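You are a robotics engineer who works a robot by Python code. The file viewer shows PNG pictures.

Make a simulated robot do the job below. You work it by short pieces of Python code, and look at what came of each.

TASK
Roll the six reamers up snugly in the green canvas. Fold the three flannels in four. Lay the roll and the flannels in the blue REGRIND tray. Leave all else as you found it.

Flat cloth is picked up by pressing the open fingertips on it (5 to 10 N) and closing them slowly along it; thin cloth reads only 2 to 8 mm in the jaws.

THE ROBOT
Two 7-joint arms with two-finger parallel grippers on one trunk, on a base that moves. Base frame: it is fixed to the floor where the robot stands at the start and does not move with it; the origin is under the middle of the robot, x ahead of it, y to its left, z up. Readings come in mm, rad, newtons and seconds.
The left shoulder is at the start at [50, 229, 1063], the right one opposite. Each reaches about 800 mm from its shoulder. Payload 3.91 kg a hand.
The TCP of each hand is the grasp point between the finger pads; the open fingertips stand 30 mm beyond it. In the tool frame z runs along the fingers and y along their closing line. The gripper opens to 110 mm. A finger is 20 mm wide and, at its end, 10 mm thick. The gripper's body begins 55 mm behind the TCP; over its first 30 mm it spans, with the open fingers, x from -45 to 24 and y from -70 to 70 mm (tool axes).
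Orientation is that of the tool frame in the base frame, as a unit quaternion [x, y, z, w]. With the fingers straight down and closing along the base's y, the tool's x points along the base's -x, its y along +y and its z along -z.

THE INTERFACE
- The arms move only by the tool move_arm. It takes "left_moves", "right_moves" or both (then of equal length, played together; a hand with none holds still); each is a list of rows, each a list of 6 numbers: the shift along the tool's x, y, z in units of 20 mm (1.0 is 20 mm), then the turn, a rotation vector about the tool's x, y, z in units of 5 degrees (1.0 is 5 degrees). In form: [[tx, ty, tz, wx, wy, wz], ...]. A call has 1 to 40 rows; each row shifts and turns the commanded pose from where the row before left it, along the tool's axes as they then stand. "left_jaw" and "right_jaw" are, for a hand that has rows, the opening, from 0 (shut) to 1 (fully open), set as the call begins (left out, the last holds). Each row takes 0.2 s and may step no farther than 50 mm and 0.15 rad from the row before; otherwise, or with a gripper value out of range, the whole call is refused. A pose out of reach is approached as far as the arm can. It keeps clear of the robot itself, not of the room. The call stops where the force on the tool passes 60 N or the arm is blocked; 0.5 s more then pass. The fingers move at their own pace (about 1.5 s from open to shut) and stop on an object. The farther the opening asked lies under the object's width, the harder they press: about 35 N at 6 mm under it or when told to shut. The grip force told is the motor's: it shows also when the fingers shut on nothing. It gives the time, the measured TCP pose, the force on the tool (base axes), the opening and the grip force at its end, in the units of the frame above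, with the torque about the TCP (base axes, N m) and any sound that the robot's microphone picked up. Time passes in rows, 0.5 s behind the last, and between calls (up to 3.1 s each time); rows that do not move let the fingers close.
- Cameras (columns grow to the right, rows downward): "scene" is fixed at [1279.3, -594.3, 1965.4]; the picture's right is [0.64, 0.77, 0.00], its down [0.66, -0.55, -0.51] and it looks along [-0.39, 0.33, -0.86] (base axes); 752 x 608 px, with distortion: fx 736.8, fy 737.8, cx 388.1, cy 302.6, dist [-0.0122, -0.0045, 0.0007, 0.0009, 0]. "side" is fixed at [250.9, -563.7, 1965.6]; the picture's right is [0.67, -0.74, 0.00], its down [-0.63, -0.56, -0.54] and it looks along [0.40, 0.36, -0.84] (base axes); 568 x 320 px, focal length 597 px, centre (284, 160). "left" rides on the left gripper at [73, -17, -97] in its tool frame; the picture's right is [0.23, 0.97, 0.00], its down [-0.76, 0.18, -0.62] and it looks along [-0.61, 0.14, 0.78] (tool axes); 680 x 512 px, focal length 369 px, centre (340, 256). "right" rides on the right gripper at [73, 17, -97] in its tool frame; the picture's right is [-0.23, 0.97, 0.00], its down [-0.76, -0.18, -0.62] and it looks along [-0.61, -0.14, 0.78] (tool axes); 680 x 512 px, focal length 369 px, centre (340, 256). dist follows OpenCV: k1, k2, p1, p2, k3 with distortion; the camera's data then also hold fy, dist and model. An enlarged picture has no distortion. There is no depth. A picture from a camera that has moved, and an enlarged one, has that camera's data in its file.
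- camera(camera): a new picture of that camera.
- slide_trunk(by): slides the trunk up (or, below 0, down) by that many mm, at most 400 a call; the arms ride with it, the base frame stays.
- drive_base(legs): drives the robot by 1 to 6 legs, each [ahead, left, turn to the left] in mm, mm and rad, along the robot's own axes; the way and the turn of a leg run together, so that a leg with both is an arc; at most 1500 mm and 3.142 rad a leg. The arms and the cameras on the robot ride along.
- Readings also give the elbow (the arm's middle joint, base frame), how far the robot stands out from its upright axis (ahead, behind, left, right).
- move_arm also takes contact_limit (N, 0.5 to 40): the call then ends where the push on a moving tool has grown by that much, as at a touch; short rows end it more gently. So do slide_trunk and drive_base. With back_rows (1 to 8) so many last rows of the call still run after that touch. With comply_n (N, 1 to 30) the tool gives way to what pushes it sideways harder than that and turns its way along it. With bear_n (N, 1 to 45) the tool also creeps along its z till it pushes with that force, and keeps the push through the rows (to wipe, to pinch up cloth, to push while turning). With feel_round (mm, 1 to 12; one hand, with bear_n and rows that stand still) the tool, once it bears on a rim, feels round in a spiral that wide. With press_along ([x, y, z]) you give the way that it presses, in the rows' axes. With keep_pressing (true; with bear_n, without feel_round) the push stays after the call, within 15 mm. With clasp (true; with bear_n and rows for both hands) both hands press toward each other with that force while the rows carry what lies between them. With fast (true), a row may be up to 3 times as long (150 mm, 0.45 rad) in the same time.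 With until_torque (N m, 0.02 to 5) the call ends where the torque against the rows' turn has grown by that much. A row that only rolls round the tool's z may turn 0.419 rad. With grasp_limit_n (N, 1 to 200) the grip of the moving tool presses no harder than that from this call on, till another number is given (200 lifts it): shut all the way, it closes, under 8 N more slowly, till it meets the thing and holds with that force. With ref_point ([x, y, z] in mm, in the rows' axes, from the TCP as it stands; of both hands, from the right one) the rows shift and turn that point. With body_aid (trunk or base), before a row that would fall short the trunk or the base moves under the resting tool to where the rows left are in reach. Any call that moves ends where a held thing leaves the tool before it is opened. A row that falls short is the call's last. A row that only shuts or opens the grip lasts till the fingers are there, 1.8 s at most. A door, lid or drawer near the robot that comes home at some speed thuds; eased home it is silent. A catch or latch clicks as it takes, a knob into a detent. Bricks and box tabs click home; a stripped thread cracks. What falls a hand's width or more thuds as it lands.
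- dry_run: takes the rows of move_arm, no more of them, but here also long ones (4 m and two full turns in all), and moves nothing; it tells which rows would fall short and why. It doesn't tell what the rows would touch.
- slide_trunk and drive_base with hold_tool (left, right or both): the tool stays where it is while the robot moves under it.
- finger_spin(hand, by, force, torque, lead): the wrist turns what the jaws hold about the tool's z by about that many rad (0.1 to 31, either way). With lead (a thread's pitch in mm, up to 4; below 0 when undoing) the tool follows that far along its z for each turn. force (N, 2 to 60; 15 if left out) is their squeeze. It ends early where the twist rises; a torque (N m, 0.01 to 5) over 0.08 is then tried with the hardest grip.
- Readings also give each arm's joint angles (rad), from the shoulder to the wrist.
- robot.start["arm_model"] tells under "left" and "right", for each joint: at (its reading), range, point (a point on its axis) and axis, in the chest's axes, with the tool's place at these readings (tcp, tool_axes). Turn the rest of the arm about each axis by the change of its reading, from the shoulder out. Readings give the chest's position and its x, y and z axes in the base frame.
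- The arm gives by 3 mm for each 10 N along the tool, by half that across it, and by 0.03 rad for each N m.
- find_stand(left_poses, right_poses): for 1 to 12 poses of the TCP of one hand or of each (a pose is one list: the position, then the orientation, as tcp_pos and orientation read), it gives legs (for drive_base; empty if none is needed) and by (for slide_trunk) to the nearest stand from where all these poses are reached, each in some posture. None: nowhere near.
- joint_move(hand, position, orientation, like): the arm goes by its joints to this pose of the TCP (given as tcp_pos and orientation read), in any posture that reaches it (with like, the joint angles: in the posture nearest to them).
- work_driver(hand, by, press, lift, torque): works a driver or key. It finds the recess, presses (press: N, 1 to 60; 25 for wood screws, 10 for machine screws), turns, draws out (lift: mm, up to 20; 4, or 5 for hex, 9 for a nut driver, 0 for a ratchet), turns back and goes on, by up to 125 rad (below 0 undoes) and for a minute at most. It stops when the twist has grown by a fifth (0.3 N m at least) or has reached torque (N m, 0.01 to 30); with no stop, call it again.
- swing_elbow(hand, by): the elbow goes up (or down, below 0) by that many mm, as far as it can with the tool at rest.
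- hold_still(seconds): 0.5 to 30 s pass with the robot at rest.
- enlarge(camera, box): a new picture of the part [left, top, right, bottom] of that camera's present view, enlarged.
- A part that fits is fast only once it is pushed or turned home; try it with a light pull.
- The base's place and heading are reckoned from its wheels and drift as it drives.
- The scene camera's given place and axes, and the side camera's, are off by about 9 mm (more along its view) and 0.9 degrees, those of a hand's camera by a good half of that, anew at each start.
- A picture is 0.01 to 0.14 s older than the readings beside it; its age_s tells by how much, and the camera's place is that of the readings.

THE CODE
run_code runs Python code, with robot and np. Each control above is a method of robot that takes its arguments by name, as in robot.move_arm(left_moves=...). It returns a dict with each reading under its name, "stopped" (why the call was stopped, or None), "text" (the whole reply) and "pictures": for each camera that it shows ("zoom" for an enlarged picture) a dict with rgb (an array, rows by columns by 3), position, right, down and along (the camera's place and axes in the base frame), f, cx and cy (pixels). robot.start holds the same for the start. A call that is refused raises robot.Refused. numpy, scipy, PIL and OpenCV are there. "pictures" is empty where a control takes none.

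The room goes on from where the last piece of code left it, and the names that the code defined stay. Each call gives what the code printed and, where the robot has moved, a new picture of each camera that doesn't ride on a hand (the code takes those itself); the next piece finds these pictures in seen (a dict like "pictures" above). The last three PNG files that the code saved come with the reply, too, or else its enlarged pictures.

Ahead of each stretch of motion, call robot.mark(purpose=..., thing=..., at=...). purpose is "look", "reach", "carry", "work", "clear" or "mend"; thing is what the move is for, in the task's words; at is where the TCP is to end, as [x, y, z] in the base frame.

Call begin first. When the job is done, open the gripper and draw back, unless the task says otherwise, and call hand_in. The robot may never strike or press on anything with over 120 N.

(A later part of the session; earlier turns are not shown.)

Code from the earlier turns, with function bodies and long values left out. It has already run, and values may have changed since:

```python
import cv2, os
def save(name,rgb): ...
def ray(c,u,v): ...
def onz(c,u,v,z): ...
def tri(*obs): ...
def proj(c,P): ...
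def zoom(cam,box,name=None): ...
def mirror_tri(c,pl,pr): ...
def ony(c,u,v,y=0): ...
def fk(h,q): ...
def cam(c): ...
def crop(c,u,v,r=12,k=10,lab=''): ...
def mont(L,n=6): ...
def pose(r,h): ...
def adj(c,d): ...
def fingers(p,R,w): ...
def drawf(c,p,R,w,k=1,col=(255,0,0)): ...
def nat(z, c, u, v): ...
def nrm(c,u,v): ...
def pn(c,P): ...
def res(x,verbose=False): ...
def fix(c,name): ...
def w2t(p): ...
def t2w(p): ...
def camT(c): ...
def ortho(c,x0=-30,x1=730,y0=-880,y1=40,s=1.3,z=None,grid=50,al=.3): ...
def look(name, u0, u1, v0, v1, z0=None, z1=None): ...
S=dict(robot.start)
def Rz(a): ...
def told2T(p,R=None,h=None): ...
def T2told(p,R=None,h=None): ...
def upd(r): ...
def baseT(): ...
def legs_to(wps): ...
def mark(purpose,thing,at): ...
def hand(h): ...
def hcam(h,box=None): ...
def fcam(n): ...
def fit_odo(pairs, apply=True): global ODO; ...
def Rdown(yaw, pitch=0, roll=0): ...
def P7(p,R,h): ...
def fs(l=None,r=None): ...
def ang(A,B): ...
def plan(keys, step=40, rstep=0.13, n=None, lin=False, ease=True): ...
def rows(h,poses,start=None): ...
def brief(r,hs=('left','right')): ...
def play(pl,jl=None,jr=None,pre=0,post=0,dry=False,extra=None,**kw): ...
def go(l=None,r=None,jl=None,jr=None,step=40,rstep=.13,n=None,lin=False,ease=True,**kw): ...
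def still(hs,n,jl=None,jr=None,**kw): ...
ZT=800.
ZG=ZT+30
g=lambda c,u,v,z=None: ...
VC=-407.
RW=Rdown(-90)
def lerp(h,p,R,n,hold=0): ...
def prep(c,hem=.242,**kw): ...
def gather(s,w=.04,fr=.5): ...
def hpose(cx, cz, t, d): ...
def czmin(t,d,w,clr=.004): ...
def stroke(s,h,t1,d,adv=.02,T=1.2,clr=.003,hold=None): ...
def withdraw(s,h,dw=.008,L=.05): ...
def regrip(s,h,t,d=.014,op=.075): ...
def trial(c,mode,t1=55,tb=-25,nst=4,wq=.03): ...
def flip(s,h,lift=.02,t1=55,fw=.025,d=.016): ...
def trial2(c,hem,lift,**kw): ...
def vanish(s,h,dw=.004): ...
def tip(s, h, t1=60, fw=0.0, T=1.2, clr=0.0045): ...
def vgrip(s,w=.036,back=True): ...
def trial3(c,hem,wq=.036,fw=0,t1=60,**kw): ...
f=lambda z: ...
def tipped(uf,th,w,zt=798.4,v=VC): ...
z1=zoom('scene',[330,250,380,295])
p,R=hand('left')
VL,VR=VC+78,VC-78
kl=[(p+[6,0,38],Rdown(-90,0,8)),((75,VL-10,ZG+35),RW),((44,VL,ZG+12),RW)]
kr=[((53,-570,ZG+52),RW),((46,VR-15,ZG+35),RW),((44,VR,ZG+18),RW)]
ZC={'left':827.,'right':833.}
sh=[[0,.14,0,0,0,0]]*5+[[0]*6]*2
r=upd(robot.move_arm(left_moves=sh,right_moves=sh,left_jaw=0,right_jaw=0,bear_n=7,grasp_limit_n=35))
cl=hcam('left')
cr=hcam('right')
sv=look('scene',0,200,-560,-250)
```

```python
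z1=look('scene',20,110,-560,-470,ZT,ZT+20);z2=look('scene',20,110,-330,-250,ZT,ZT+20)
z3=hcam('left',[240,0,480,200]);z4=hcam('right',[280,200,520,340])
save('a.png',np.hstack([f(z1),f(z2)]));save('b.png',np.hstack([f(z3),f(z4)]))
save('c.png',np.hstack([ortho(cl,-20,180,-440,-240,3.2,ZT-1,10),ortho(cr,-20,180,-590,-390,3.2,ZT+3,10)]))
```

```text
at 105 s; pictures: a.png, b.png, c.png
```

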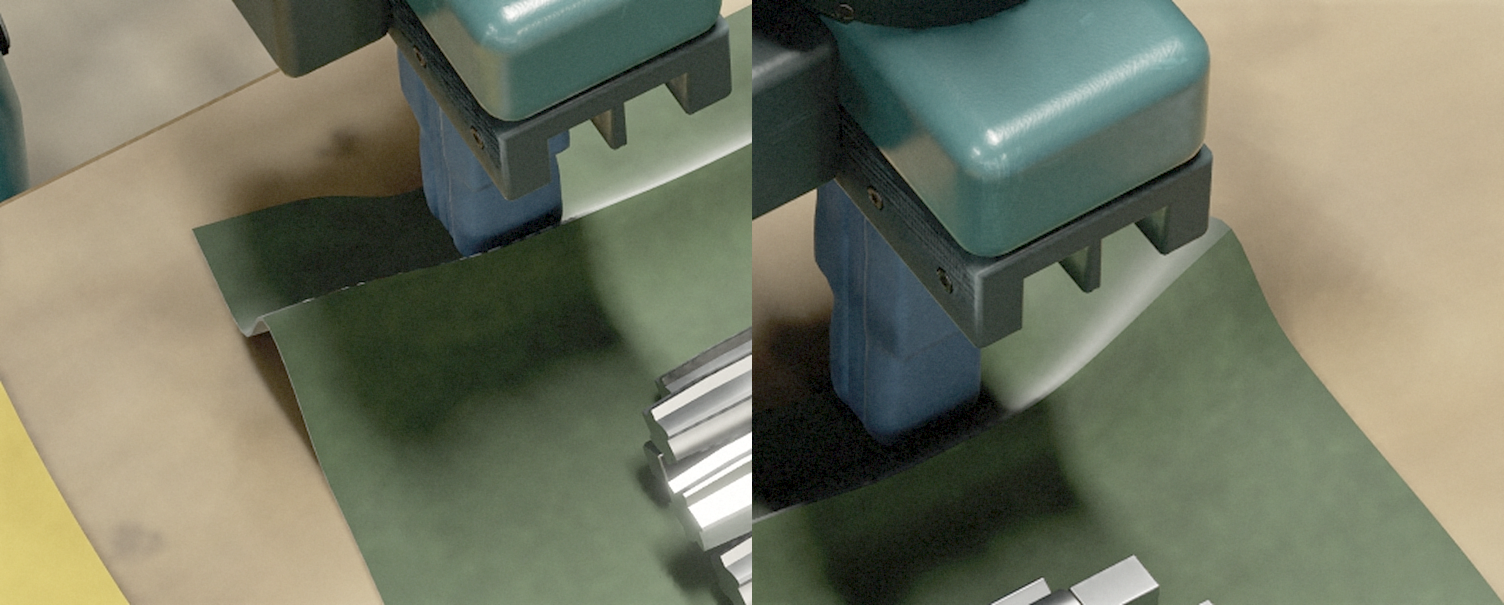

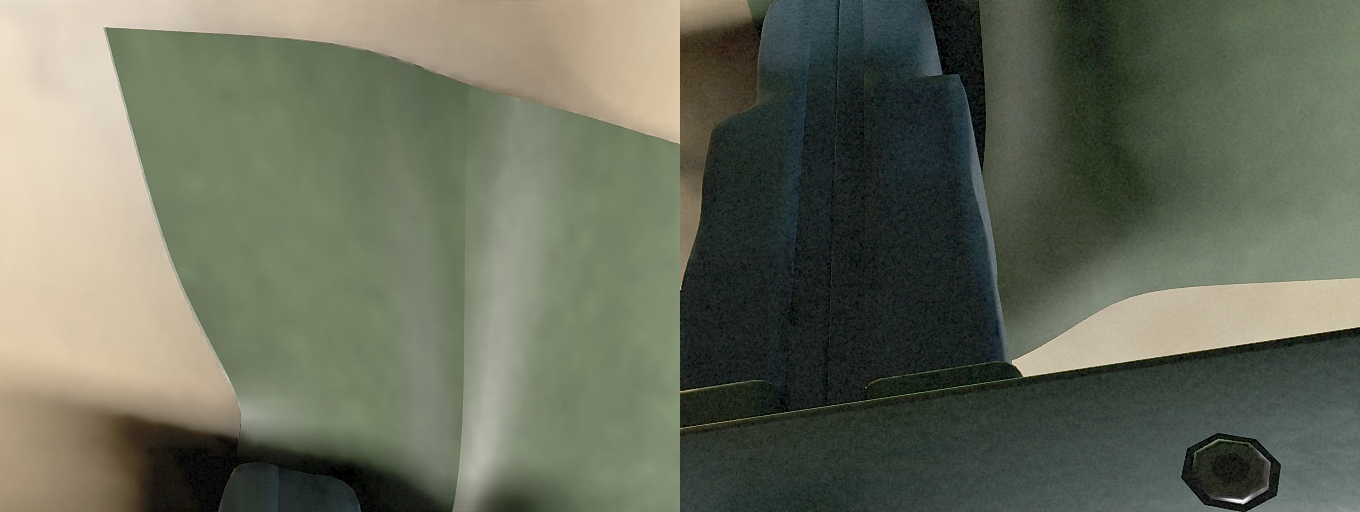

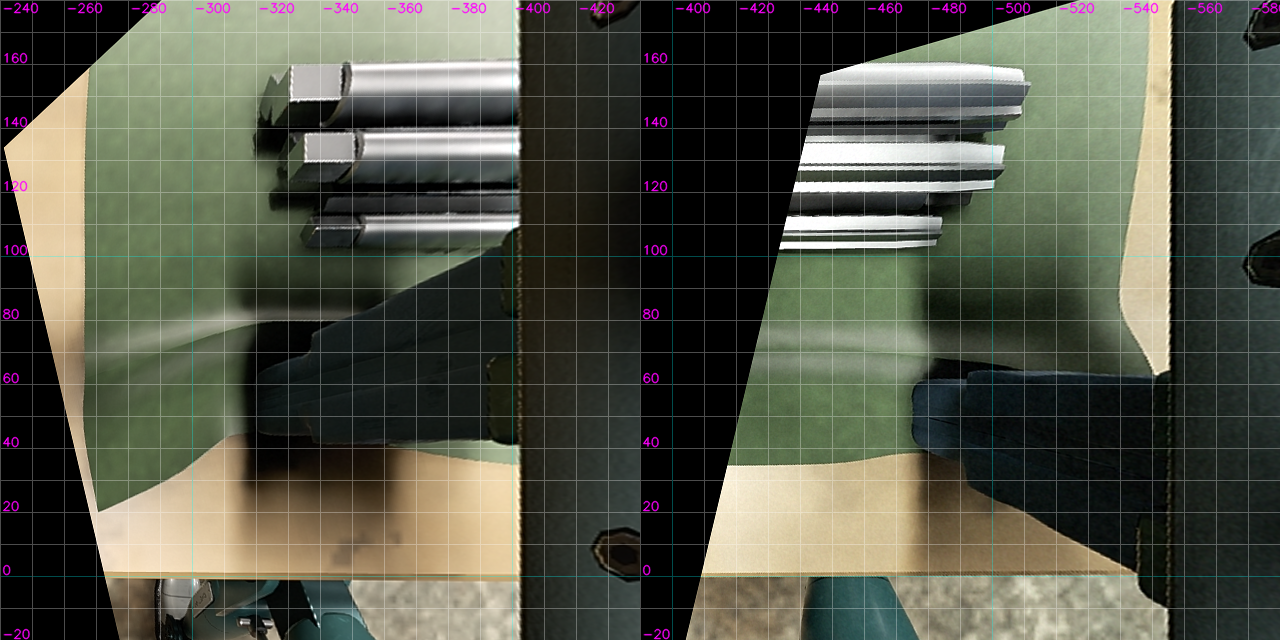

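```python
def onv(c,u,v,y):
    o,d=ray(c,u,v);return o+d*(y-o[1])/d[1]
im=z1['rgb'][200:600,160:420]
big=cv2.resize(f({'rgb':im}),None,fx=3,fy=3,interpolation=cv2.INTER_CUBIC).clip(0,255).astype(np.uint8)
for y in range(0,400,20): cv2.putText(big,str(y+200),(0,y*3),0,.4,(255,0,0),1);cv2.line(big,(30,y*3),(40,y*3),(255,0,0))
for x in range(0,260,20): cv2.putText(big,str(x+160),(x*3,12),0,.4,(255,0,0),1);cv2.line(big,(x*3,14),(x*3,24),(255,0,0))
save('a.png',big)
pts=[(193,229),(215,276),(236,320),(247,335),(253,330),(258,319),(267,317),(277,337),(290,372),(304,416),(318,462),(348,535),(377,602)]
Q=np.array([onv(z1,*p,-540.3) for p in pts]);print(np.c_[Q[:,[0,2]],np.r_[0,np.cumsum(np.linalg.norm(np.diff(Q,axis=0),axis=1))]])
```

```text
[[ 39.7 823.4   0. ]
 [ 46.9 817.    9.7]
 [ 53.8 811.1  18.7]
 [ 58.1 811.5  23. ]
 [ 61.5 817.2  29.7]
 [ 64.8 824.8  37.9]
 [ 69.3 830.9  45.6]
 [ 72.7 828.6  49.6]
 [ 76.4 821.8  57.3]
 [ 79.9 811.9  67.9]
 [ 83.3 801.   79.3]
 [ 92.6 788.3  95. ]
 [101.9 777.4 109.3]]
at 105 s; pictures: a.png
```

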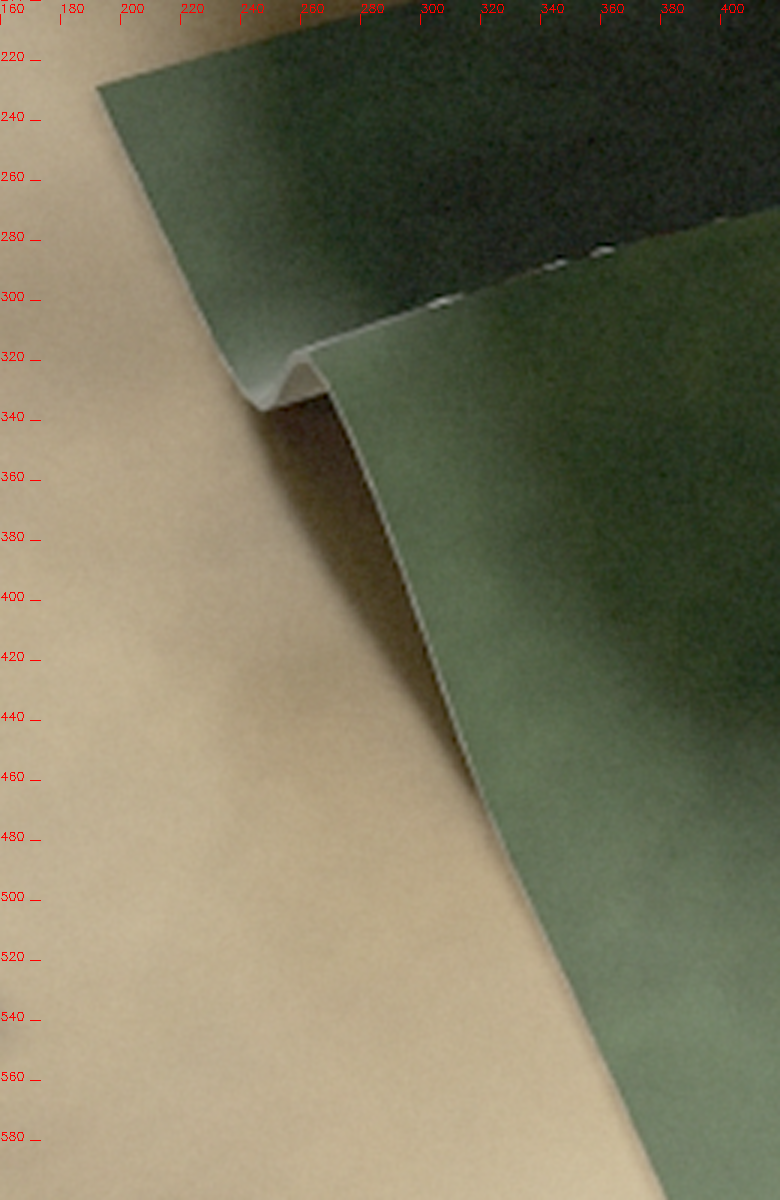

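```python
def mom(h):
    p,R=pose(S,h);return (R.T@np.array(S[h+'_moment'])).round(3).tolist()
print(mom('left'),mom('right'))
mark('mend','green canvas',(50,VC,830))
sh=[[0,-.25,0,0,0,0]]*5
r=upd(robot.move_arm(left_moves=sh,right_moves=sh,bear_n=6));brief(r)
go(l=[((33,VL,ZC['left']+9),RW)],r=[((29,VR,ZC['right']+8),RW)],n=2,ease=False)
go(l=[((52,VL,ZC['left']+8),RW)],r=[((48,VR,ZC['right']+7),RW)],jl=48,jr=48,n=3,ease=False)
cl=hcam('left');cr=hcam('right')
save('c.png',np.hstack([ortho(cl,-20,180,-440,-240,3.2,ZT-1,10),ortho(cr,-20,180,-590,-390,3.2,ZT+3,10)]))
```

```text
[0.07, -0.007, 0.0] [0.051, 0.004, -0.01]
left [  33.1 -330.3  828.6] z [0.01, -0.0, -1.0] F [ 2.3 -0.   7.1] w 0.0 g 24.3
right [  29.5 -484.8  832.4] z [0.0, 0.0, -1.0] F [2.5 0.2 5.8] w 0.0 g 0.4
t 106.7 ["left joints allow a turn about the tool's z of: [3.142, -2.793]", "right joints allow a turn about the tool's z of: [2.793, -3.142]", 'stops so far: 1']
left [  31.  -328.   833.6] z [-0.0, 0.01, -1.0] F [ 0.4  0.  -0.1] w 0.0 g 24.5
right [  27.  -485.1  838.9] z [-0.0, -0.01, -1.0] F [ 0.1  0.2 -0.1] w 0.0 g 0.1
t 107.6 ["left joints allow a turn about the tool's z of: [3.142, -2.793]", "right joints allow a turn about the tool's z of: [2.793, -3.142]", 'stops so far: 1']
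left [  52.8 -329.   835.7] z [-0.0, 0.01, -1.0] F [-0.   0.1  0. ] w 48.3 g 0.0
right [  48.7 -484.8  839.6] z [0.0, -0.0, -1.0] F [-0.1 -0.2  0. ] w 47.7 g 0.2
t 108.6 ["left joints allow a turn about the tool's z of: [3.142, -2.967]", "right joints allow a turn about the tool's z of: [2.793, -3.142]", 'stops so far: 1']
at 109 s; pictures: scene, side, c.png
```

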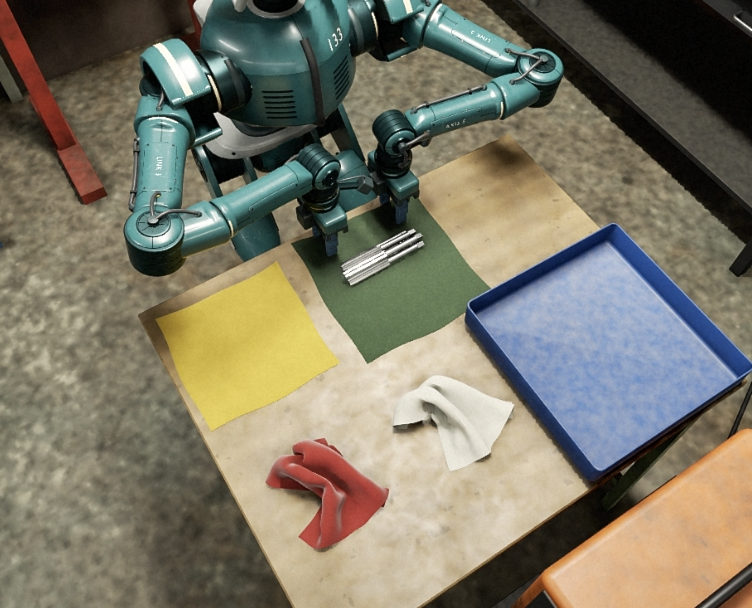

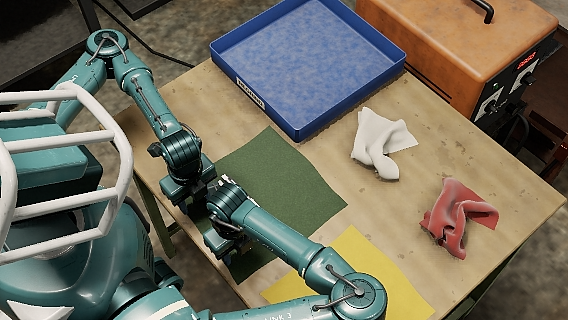

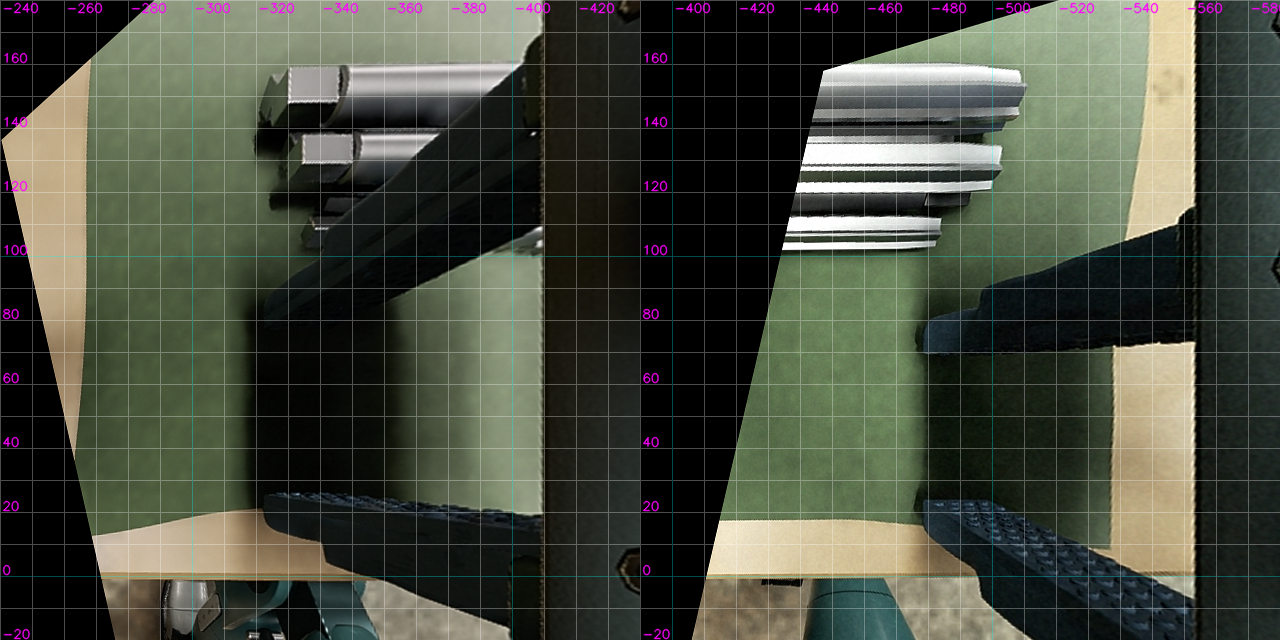

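```python
ZC={'left':828.6,'right':832.5}
m0={h:np.array(mom(h)) for h in ZC};print(m0['left'].tolist(),m0['right'].tolist())
sh=[[0,0,.15,0,0,0]]*2+[[0]*6]*4
r=upd(robot.move_arm(left_moves=sh,right_moves=sh,bear_n=8));brief(r)
for h in ZC: print(h,mom(h),(hand(h)[1][:,1]).round(4).tolist())
```

```text
[-0.001, -0.01, 0.0] [-0.018, 0.022, -0.02]
left [  53.4 -329.8  828.5] z [-0.0, 0.0, -1.0] F [ 2.  -0.4  8.9] w 47.7 g 0.0
right [  48.5 -484.9  832.3] z [0.0, 0.0, -1.0] F [ 0.1 -0.5  5.8] w 47.7 g 0.1
t 109.9 ["left joints allow a turn about the tool's z of: [3.142, -2.967]", "right joints allow a turn about the tool's z of: [2.793, -3.142]", 'stops so far: 1']
left [0.202, 0.009, -0.01] [1.0, 0.005, -0.0043]
right [0.059, -0.016, -0.02] [1.0, 0.0035, 0.0]
at 110 s; pictures: scene, side
```

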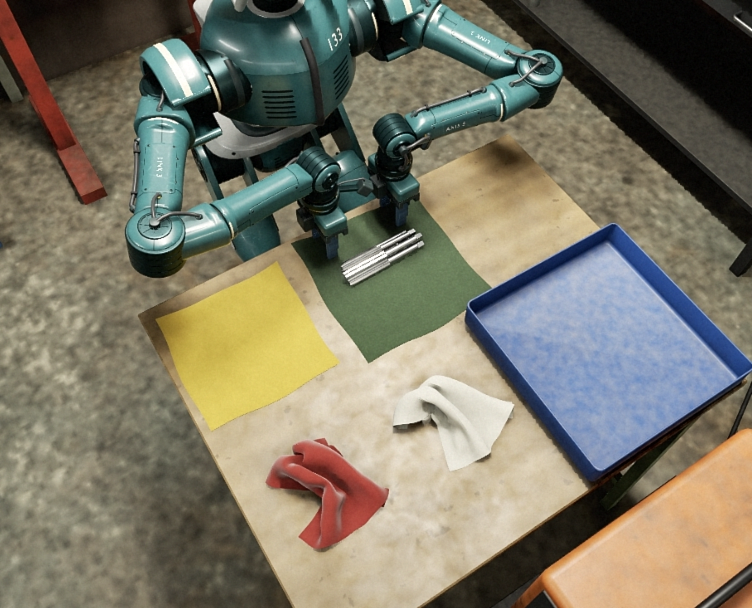

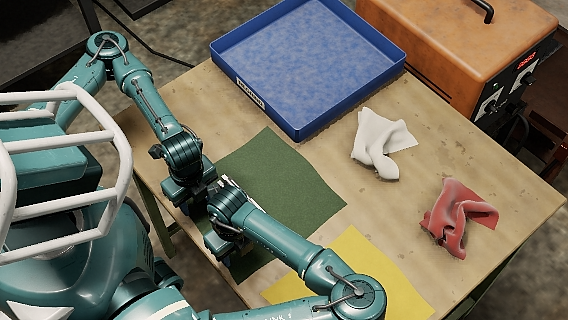

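```python
def bal(h):
    p,R=pose(S,h);F=R.T@np.array(S[h+'_wrist_force']);M=np.array(mom(h))-m0[h]
    return round(float((M[0]+.03*F[1])/F[2]*1e3),1),round(float(-(M[1]-.03*F[0])/F[2]*1e3),1),round(float(-F[2]),1)
print(bal('left'),bal('right'))
r=upd(robot.move_arm(left_moves=[[0,0,0,.9/5,0,0]]+[[0]*6]*3,right_moves=[[0,0,0,.35/5,0,0]]+[[0]*6]*3,bear_n=8));brief(r)
for h in ZC: print(h,bal(h),(hand(h)[1][:,1]).round(4).tolist())
```

```text
(-29.2, 3.4, 8.9) (-13.5, -4.0, 5.8)
left [  53.5 -329.6  828.5] z [-0.01, 0.0, -1.0] F [ 0.9 -0.3  7.2] w 48.0 g 0.1
right [  48.6 -485.   832.3] z [-0.0, 0.0, -1.0] F [-0.7 -0.7  8.3] w 47.4 g 0.2
t 110.9 ["left joints allow a turn about the tool's z of: [3.142, -2.967]", "right joints allow a turn about the tool's z of: [2.793, -3.142]", 'stops so far: 1']
left (6.6, -1.8, 7.2) [0.9999, 0.0007, -0.0128]
right (12.0, -5.1, 8.3) [1.0, 0.0035, -0.0016]
at 111 s; pictures: scene, side
```

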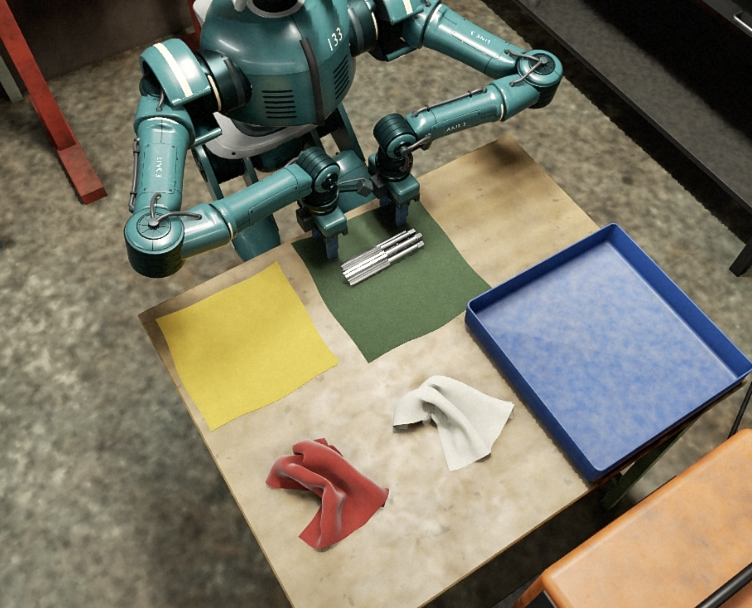

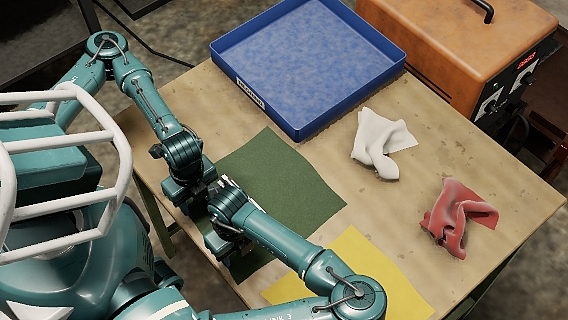

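```python
mark('work','green canvas',(72,VC,830))
sh=[[0,.3,0,0,0,0]]*3+[[0,.1,0,0,0,0]]+[[0]*6]*2
r=upd(robot.move_arm(left_moves=sh,right_moves=sh,left_jaw=0,right_jaw=0,bear_n=8,grasp_limit_n=200));brief(r)
cl=hcam('left');cr=hcam('right');sv=look('scene',0,200,-560,-250)
save('a.png',np.hstack([f(cl),f(cr)]));save('b.png',f(sv))
```

```text
left [  72.2 -329.7  828.3] z [-0.02, -0.0, -1.0] F [-0.7  0.4  9.2] w 2.1 g 18.7
right [  66.9 -484.6  832.7] z [-0.01, -0.0, -1.0] F [-2.1  0.8  8.5] w 6.3 g 8.4
t 112.3 ["left joints allow a turn about the tool's z of: [2.967, -2.967]", "right joints allow a turn about the tool's z of: [2.967, -2.967]", 'stops so far: 1']
at 113 s; pictures: scene, side, a.png, b.png
```

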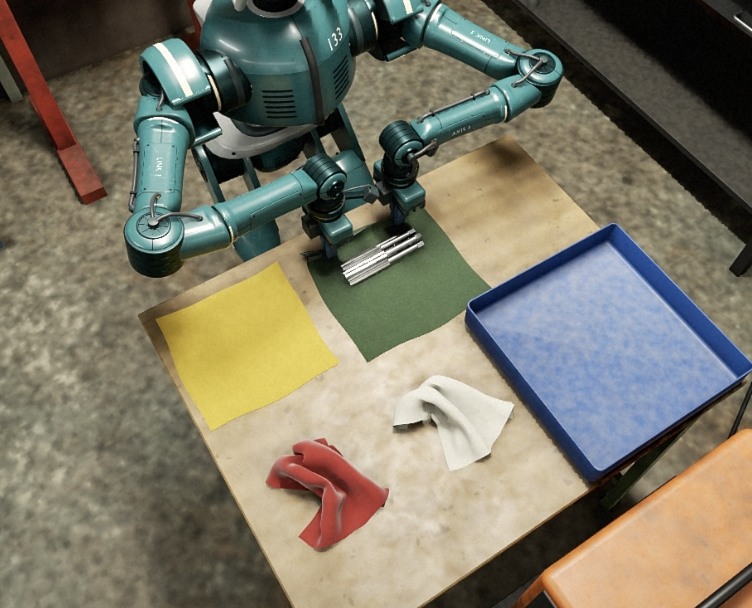

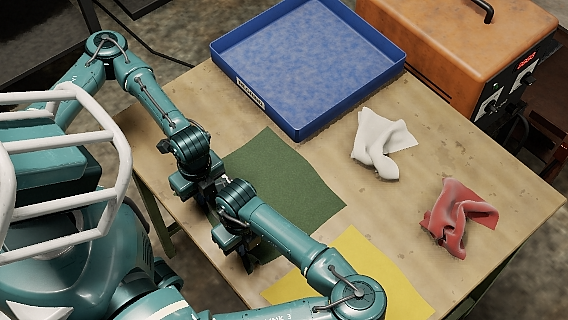

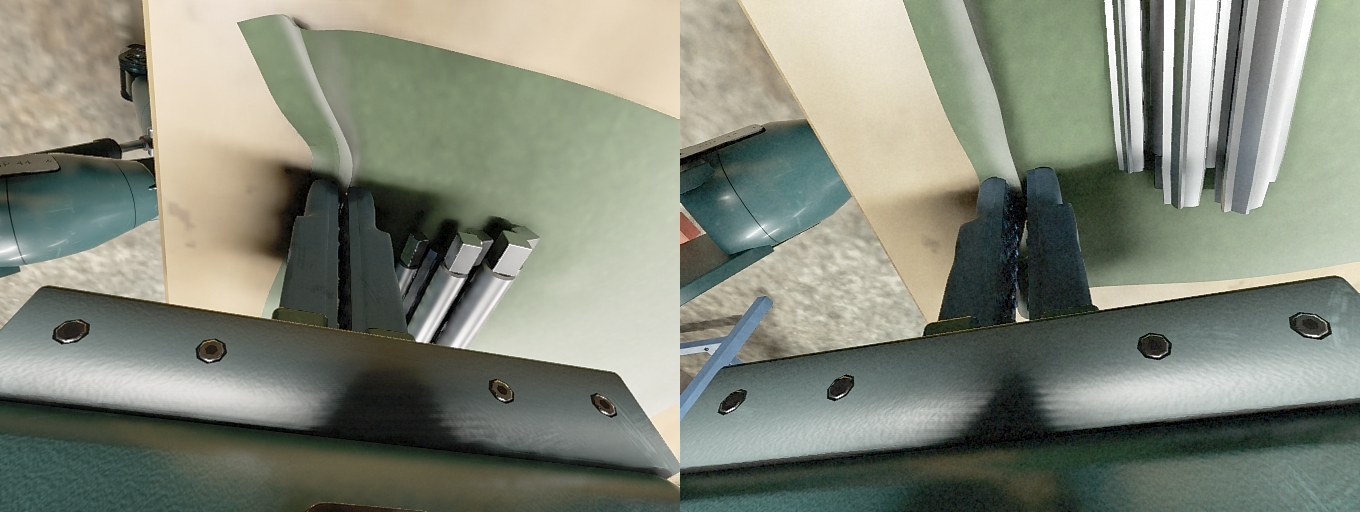

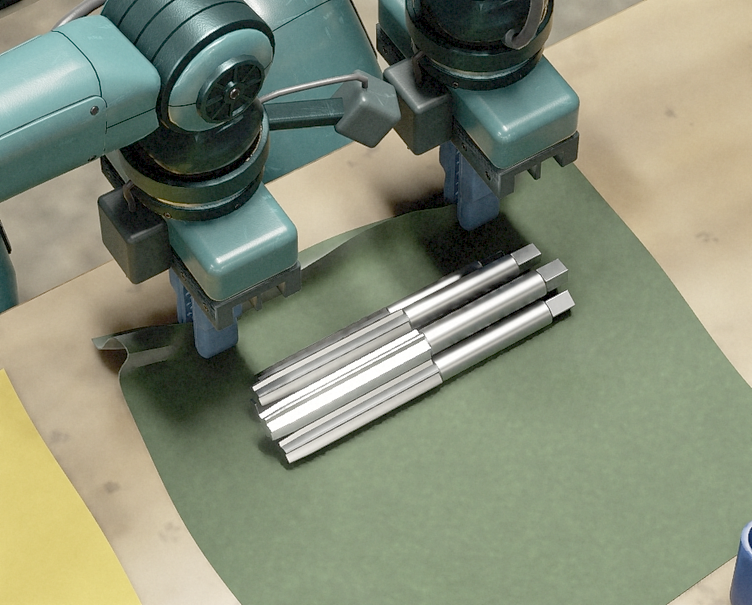

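```python
LEV={'left':.65,'right':.05}
def tp(h,u,v,ht,lean,yaw=-90,pitch=0):
    # pose for the point between the fingertips at height ht over the canvas
    R=Rdown(yaw,pitch,lean);return (np.array([u,v,ZC[h]-30+ht])-R@[0,0,30],R)
arc=[(74,7,6),(78,16,18),(85,24,32),(94,29,45),(103,31,55)]
kl=[tp('left',u,VL,h,a) for u,h,a in arc];kr=[tp('right',u-(4 if u<80 else 1),VR,h,a) for u,h,a in arc]
o=go(l=kl+[tp('left',165,VL,42,55)],r=kr+[tp('right',165,VR,42,55)],dry=True)
if 'every row' in o['text']:
    mark('work','green canvas',(kl[-1][0]+kr[-1][0])/2)
    go(l=kl,r=kr,rstep=.1)
    cl=hcam('left');cr=hcam('right');sv=look('scene',30,230,-560,-250)
    save('a.png',np.hstack([f(cl),f(cr)]));save('b.png',f(sv))
```

```text
11 rows: every row is in reach
left [ 127.  -328.5  843.6] z [-0.82, -0.0, -0.57] F [-0.1 -0.   0.4] w 2.1 g 18.9
right [ 127.8 -486.1  848.3] z [-0.82, 0.0, -0.57] F [ 0.  -0.1  0.1] w 1.8 g 34.8
t 115.4 ["left joints allow a turn about the tool's z of: [2.443, -3.84]", "right joints allow a turn about the tool's z of: [4.014, -2.443]", 'stops so far: 1']
at 116 s; pictures: scene, side, a.png, b.png
```

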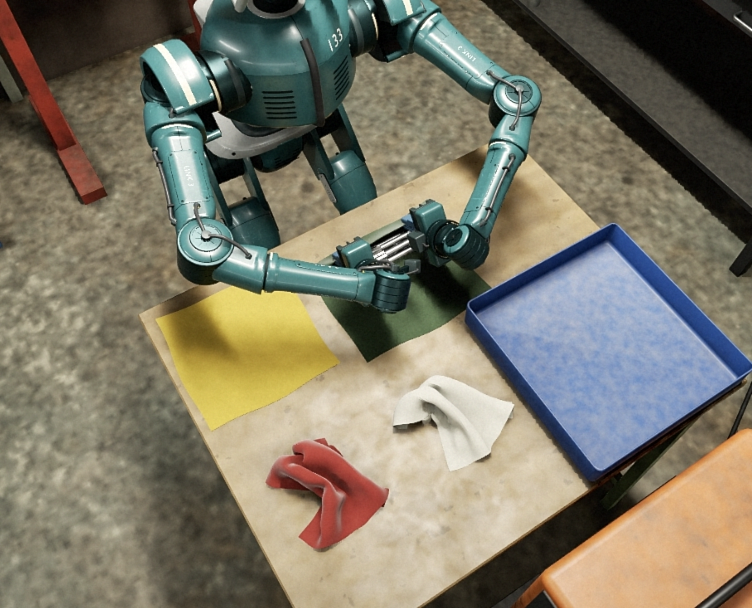

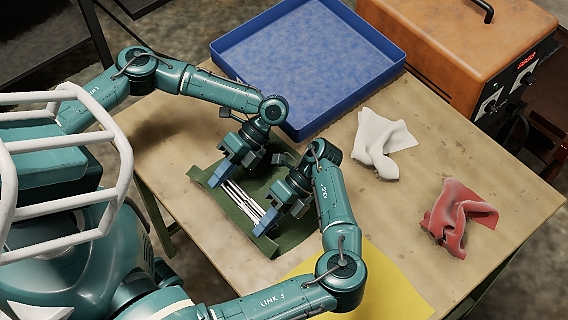

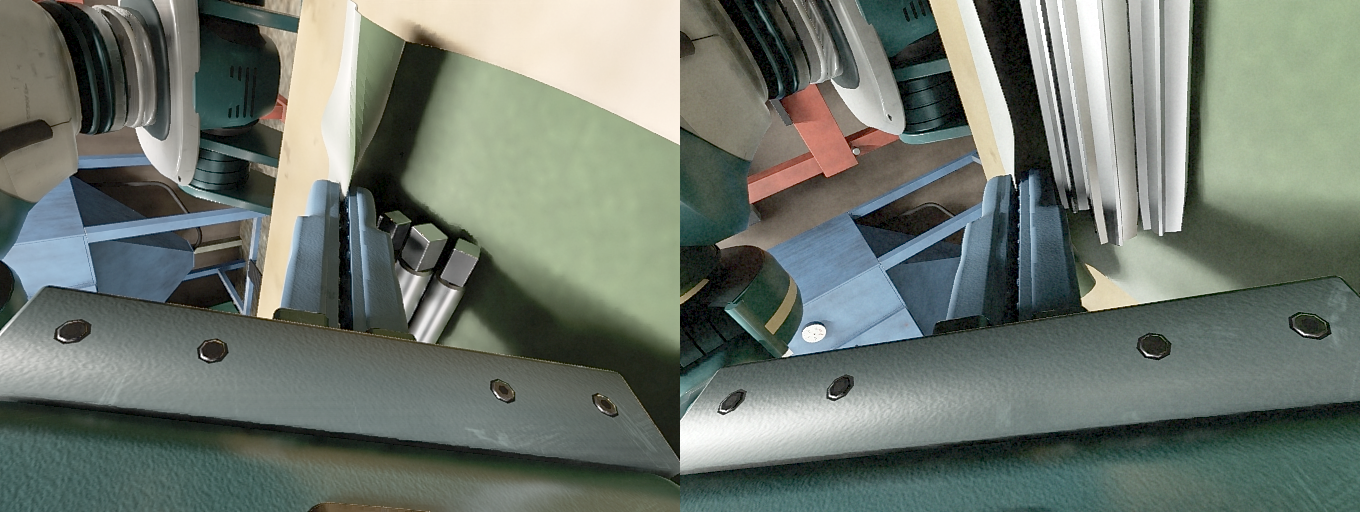

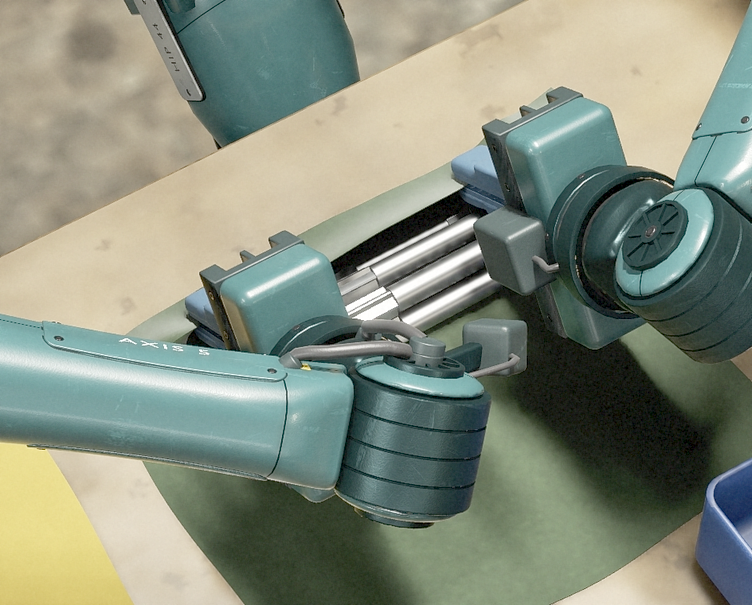

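```python
z1=zoom('side',[175,150,305,270]);z2=zoom('side',[225,205,305,270]);z3=zoom('side',[175,150,255,200])
save('a.png',cv2.resize(np.vstack([f(z1),f(z2),f(z3)]),None,fx=1.4,fy=1.4,interpolation=cv2.INTER_CUBIC).clip(0,255))
z4=hcam('left',[260,0,460,220]);save('b.png',z4['rgb'])
```

```text
at 116 s; pictures: a.png, b.png
```

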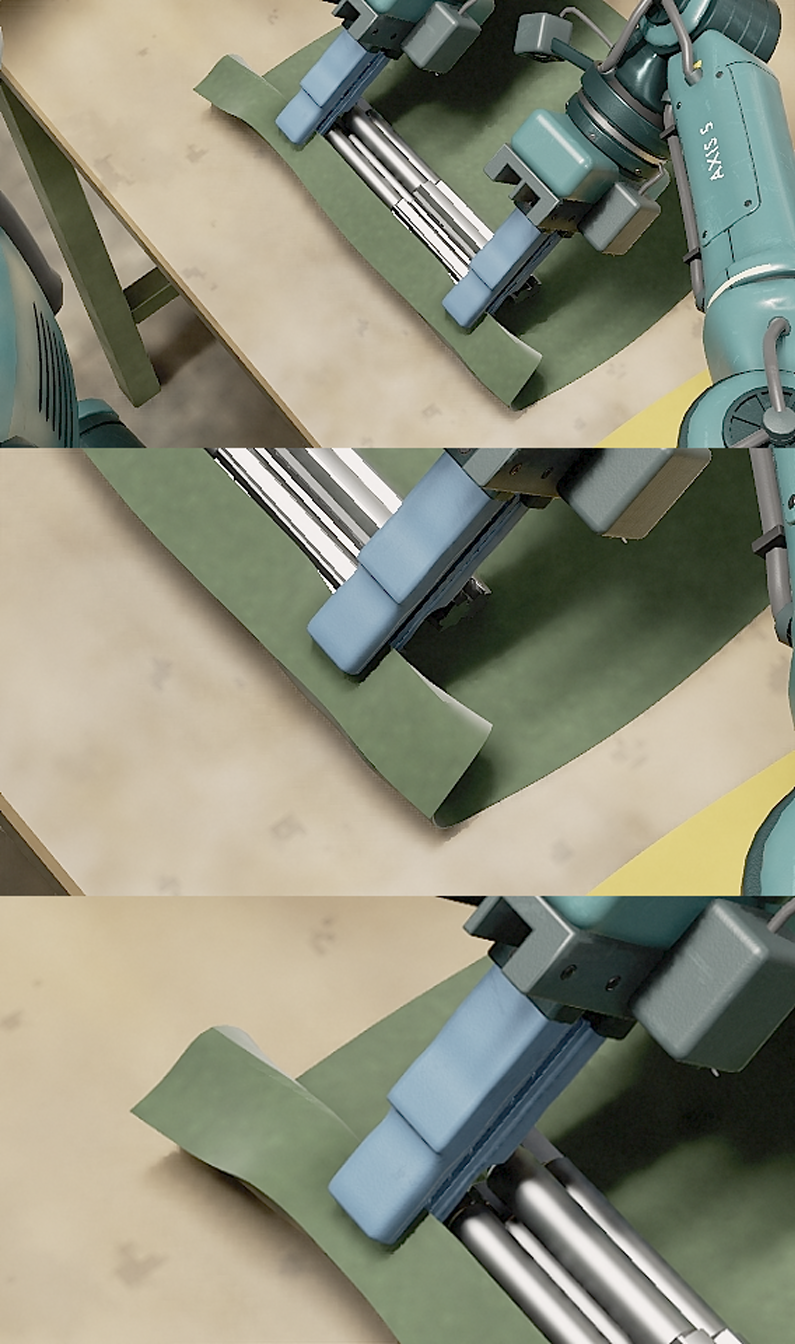

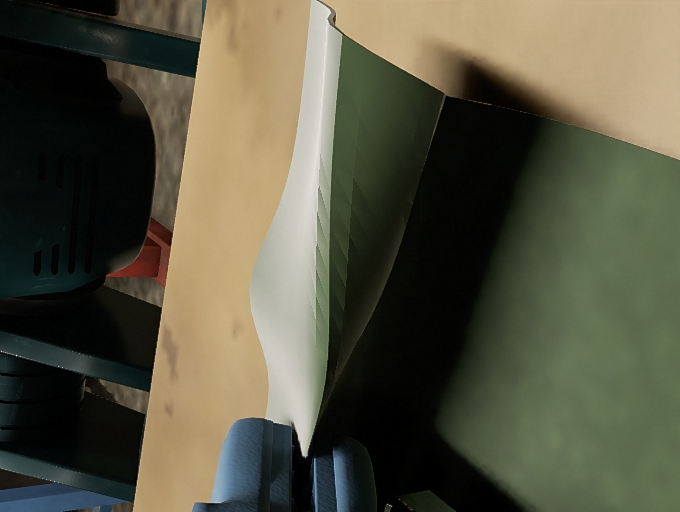

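```python
kl=[tp('left',115,VL,36,55),tp('left',132,VL,38,55)];kr=[tp('right',115,VR,36,55),tp('right',132,VR,38,55)]
mark('work','green canvas',(kl[-1][0]+kr[-1][0])/2)
go(l=kl,r=kr,step=5,ease=False,contact_limit=1.8)
def sidev(*boxes,k=1.4):
    return cv2.resize(np.vstack([f(zoom('side',b)) for b in boxes]),None,fx=k,fy=k,interpolation=cv2.INTER_CUBIC).clip(0,255)
save('a.png',sidev([175,150,305,270],[225,205,305,270]))
cl=hcam('left');cr=hcam('right');save('b.png',np.hstack([f(cl),f(cr)]))
for h in ZC: p,R=hand(h);print(p+R@[0,0,30])
```

```text
left [ 157.7 -329.2  853.9] z [-0.82, 0.0, -0.57] F [-0.2 -0.1  0. ] w 2.1 g 19.0
right [ 156.3 -484.3  857.4] z [-0.82, -0.0, -0.57] F [-0.2  0.1 -0.7] w 1.8 g 35.3
t 117.4 ["left joints allow a turn about the tool's z of: [2.269, -3.84]", "right joints allow a turn about the tool's z of: [4.014, -2.443]", 'stops so far: 1']
[ 133.1 -329.1  836.7]
[ 131.8 -484.3  840.2]
at 118 s; pictures: scene, side, a.png, b.png
```

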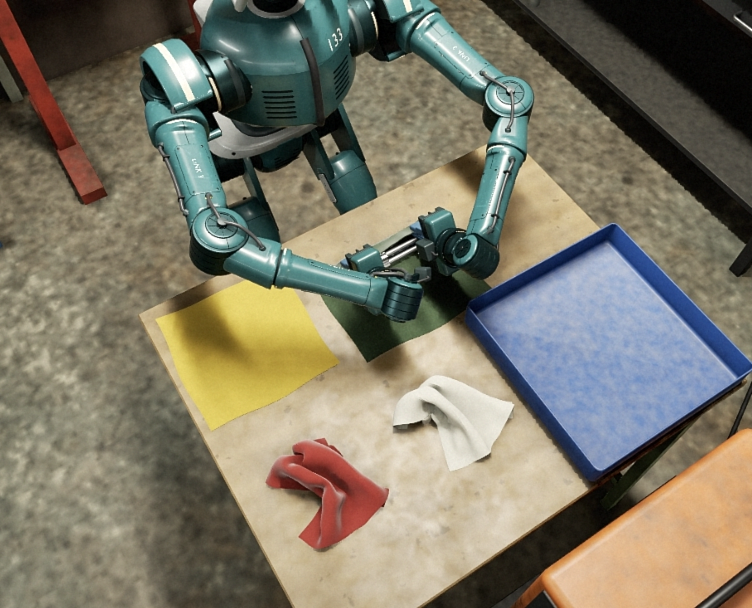

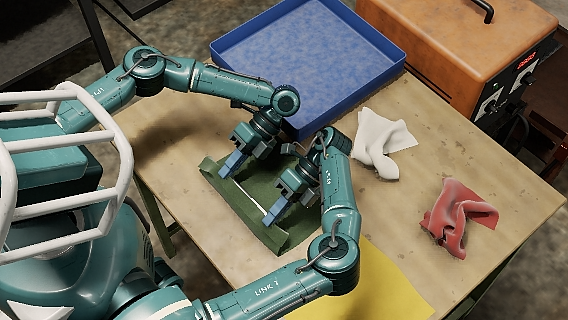

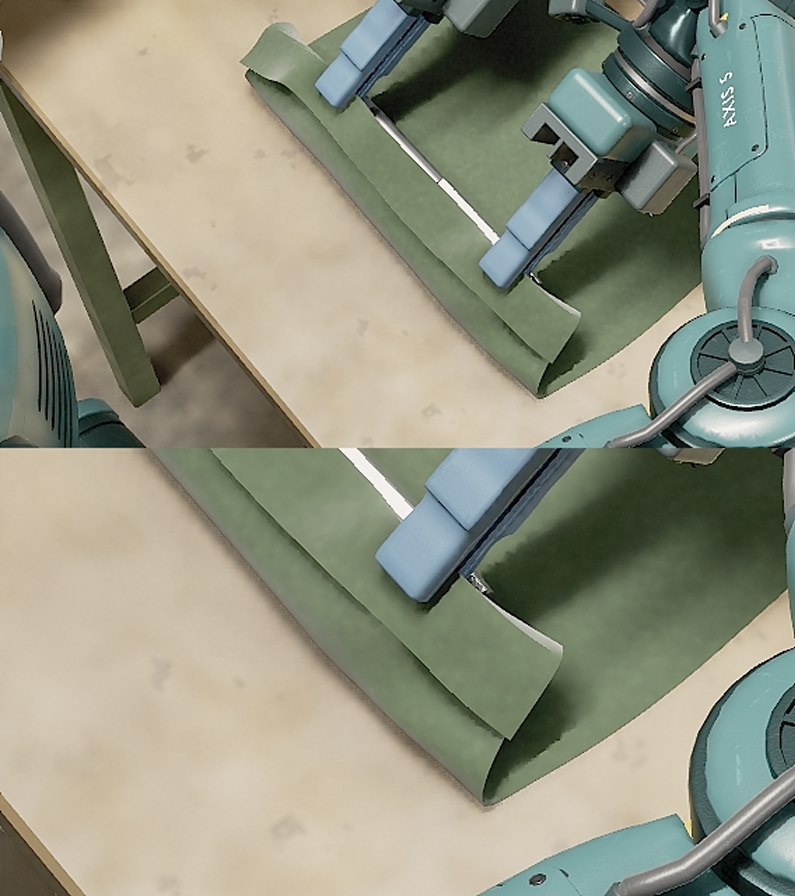

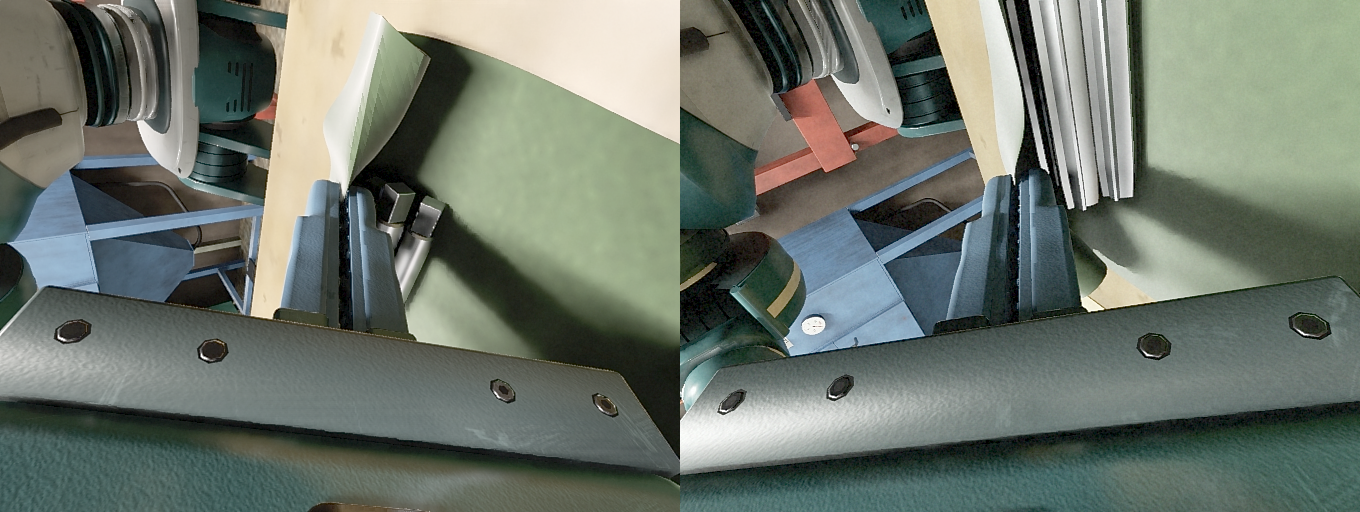

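```python
kl=[tp('left',136,VL,41,55),tp('left',150,VL,44,55),tp('left',168,VL,47,52)];kr=[tp('right',136,VR,41,55),tp('right',150,VR,44,55),tp('right',168,VR,47,52)]
mark('clear','green canvas',(kl[-1][0]+kr[-1][0])/2)
go(l=kl,r=kr,jl=13,jr=13,step=12)
save('a.png',sidev([175,150,305,270],[225,195,305,260]))
cl=hcam('left');cr=hcam('right');save('b.png',np.hstack([f(cl),f(cr)]))
```

```text
left [ 191.3 -328.9  863. ] z [-0.79, -0.0, -0.61] F [0.1 0.1 0.5] w 12.9 g 0.2
right [ 192.6 -485.7  868.1] z [-0.79, 0.0, -0.61] F [ 0.  -0.1 -0.3] w 12.9 g 0.0
t 118.9 ["left joints allow a turn about the tool's z of: [2.269, -4.014]", "right joints allow a turn about the tool's z of: [4.014, -2.269]", 'stops so far: 1']
at 119 s; pictures: scene, side, a.png, b.png
```

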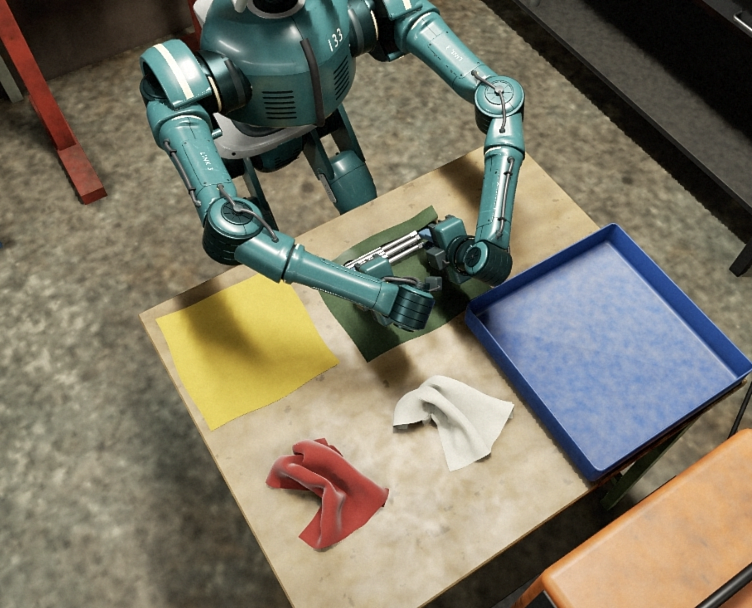

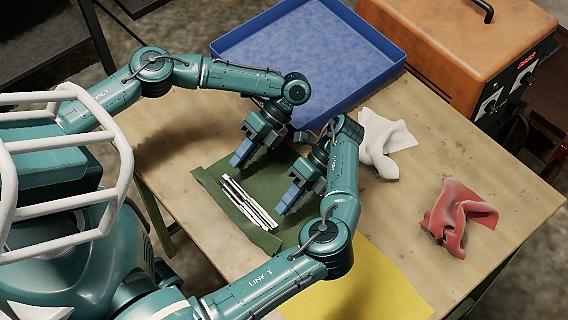

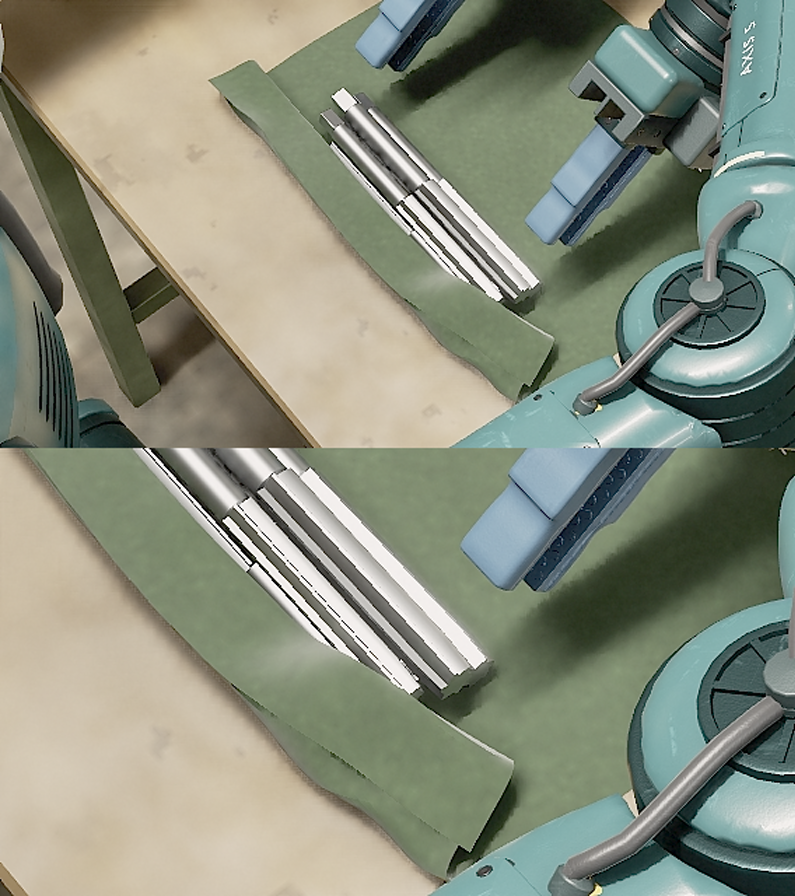

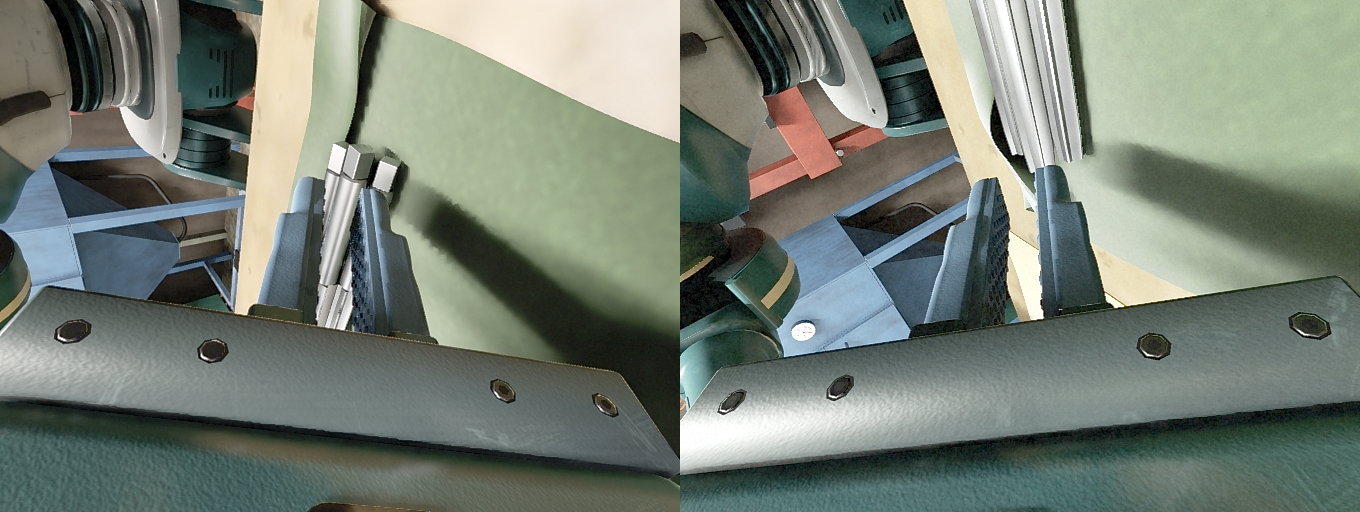

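```python
R0_=Rdown(0)
kl=[tp('left',160,VL+10,62,35,-80),tp('left',110,VC+120,60,5,-25),tp('left',82,VC+122,45,0,0)]
kr=[tp('right',160,VR-10,62,35,-80),tp('right',110,VC-120,60,5,-25),tp('right',82,VC-120,45,0,0)]
o=go(l=kl,r=kr,dry=True)
if 'every row' in o['text']:
    mark('mend','green canvas',(82,VC,875))
    go(l=kl,r=kr,jl=48,jr=48)
    cl=hcam('left');cr=hcam('right');save('b.png',np.hstack([f(cl),f(cr)]))
    save('c.png',np.hstack([ortho(cl,0,200,-400,-200,3.2,ZT+4,10),ortho(cr,0,200,-610,-410,3.2,ZT+8,10)]))
    sv=look('scene',30,230,-560,-250);save('a.png',np.hstack([f(sv),ortho(sv,0,242,-570,-250,2.5,ZT+5,10)]))
```

```text
17 rows: every row is in reach
left [  82.  -284.2  873.1] z [0.01, -0.0, -1.0] F [0.4 0.2 0.2] w 48.0 g 0.1
right [  81.5 -526.9  876.8] z [0.01, 0.0, -1.0] F [0.3 0.1 0.3] w 48.0 g 0.1
t 122.8 ["left joints allow a turn about the tool's z of: [4.538, -1.745]", "right joints allow a turn about the tool's z of: [4.538, -1.396]", 'stops so far: 1']
at 123 s; pictures: scene, side, b.png, c.png, a.png
```

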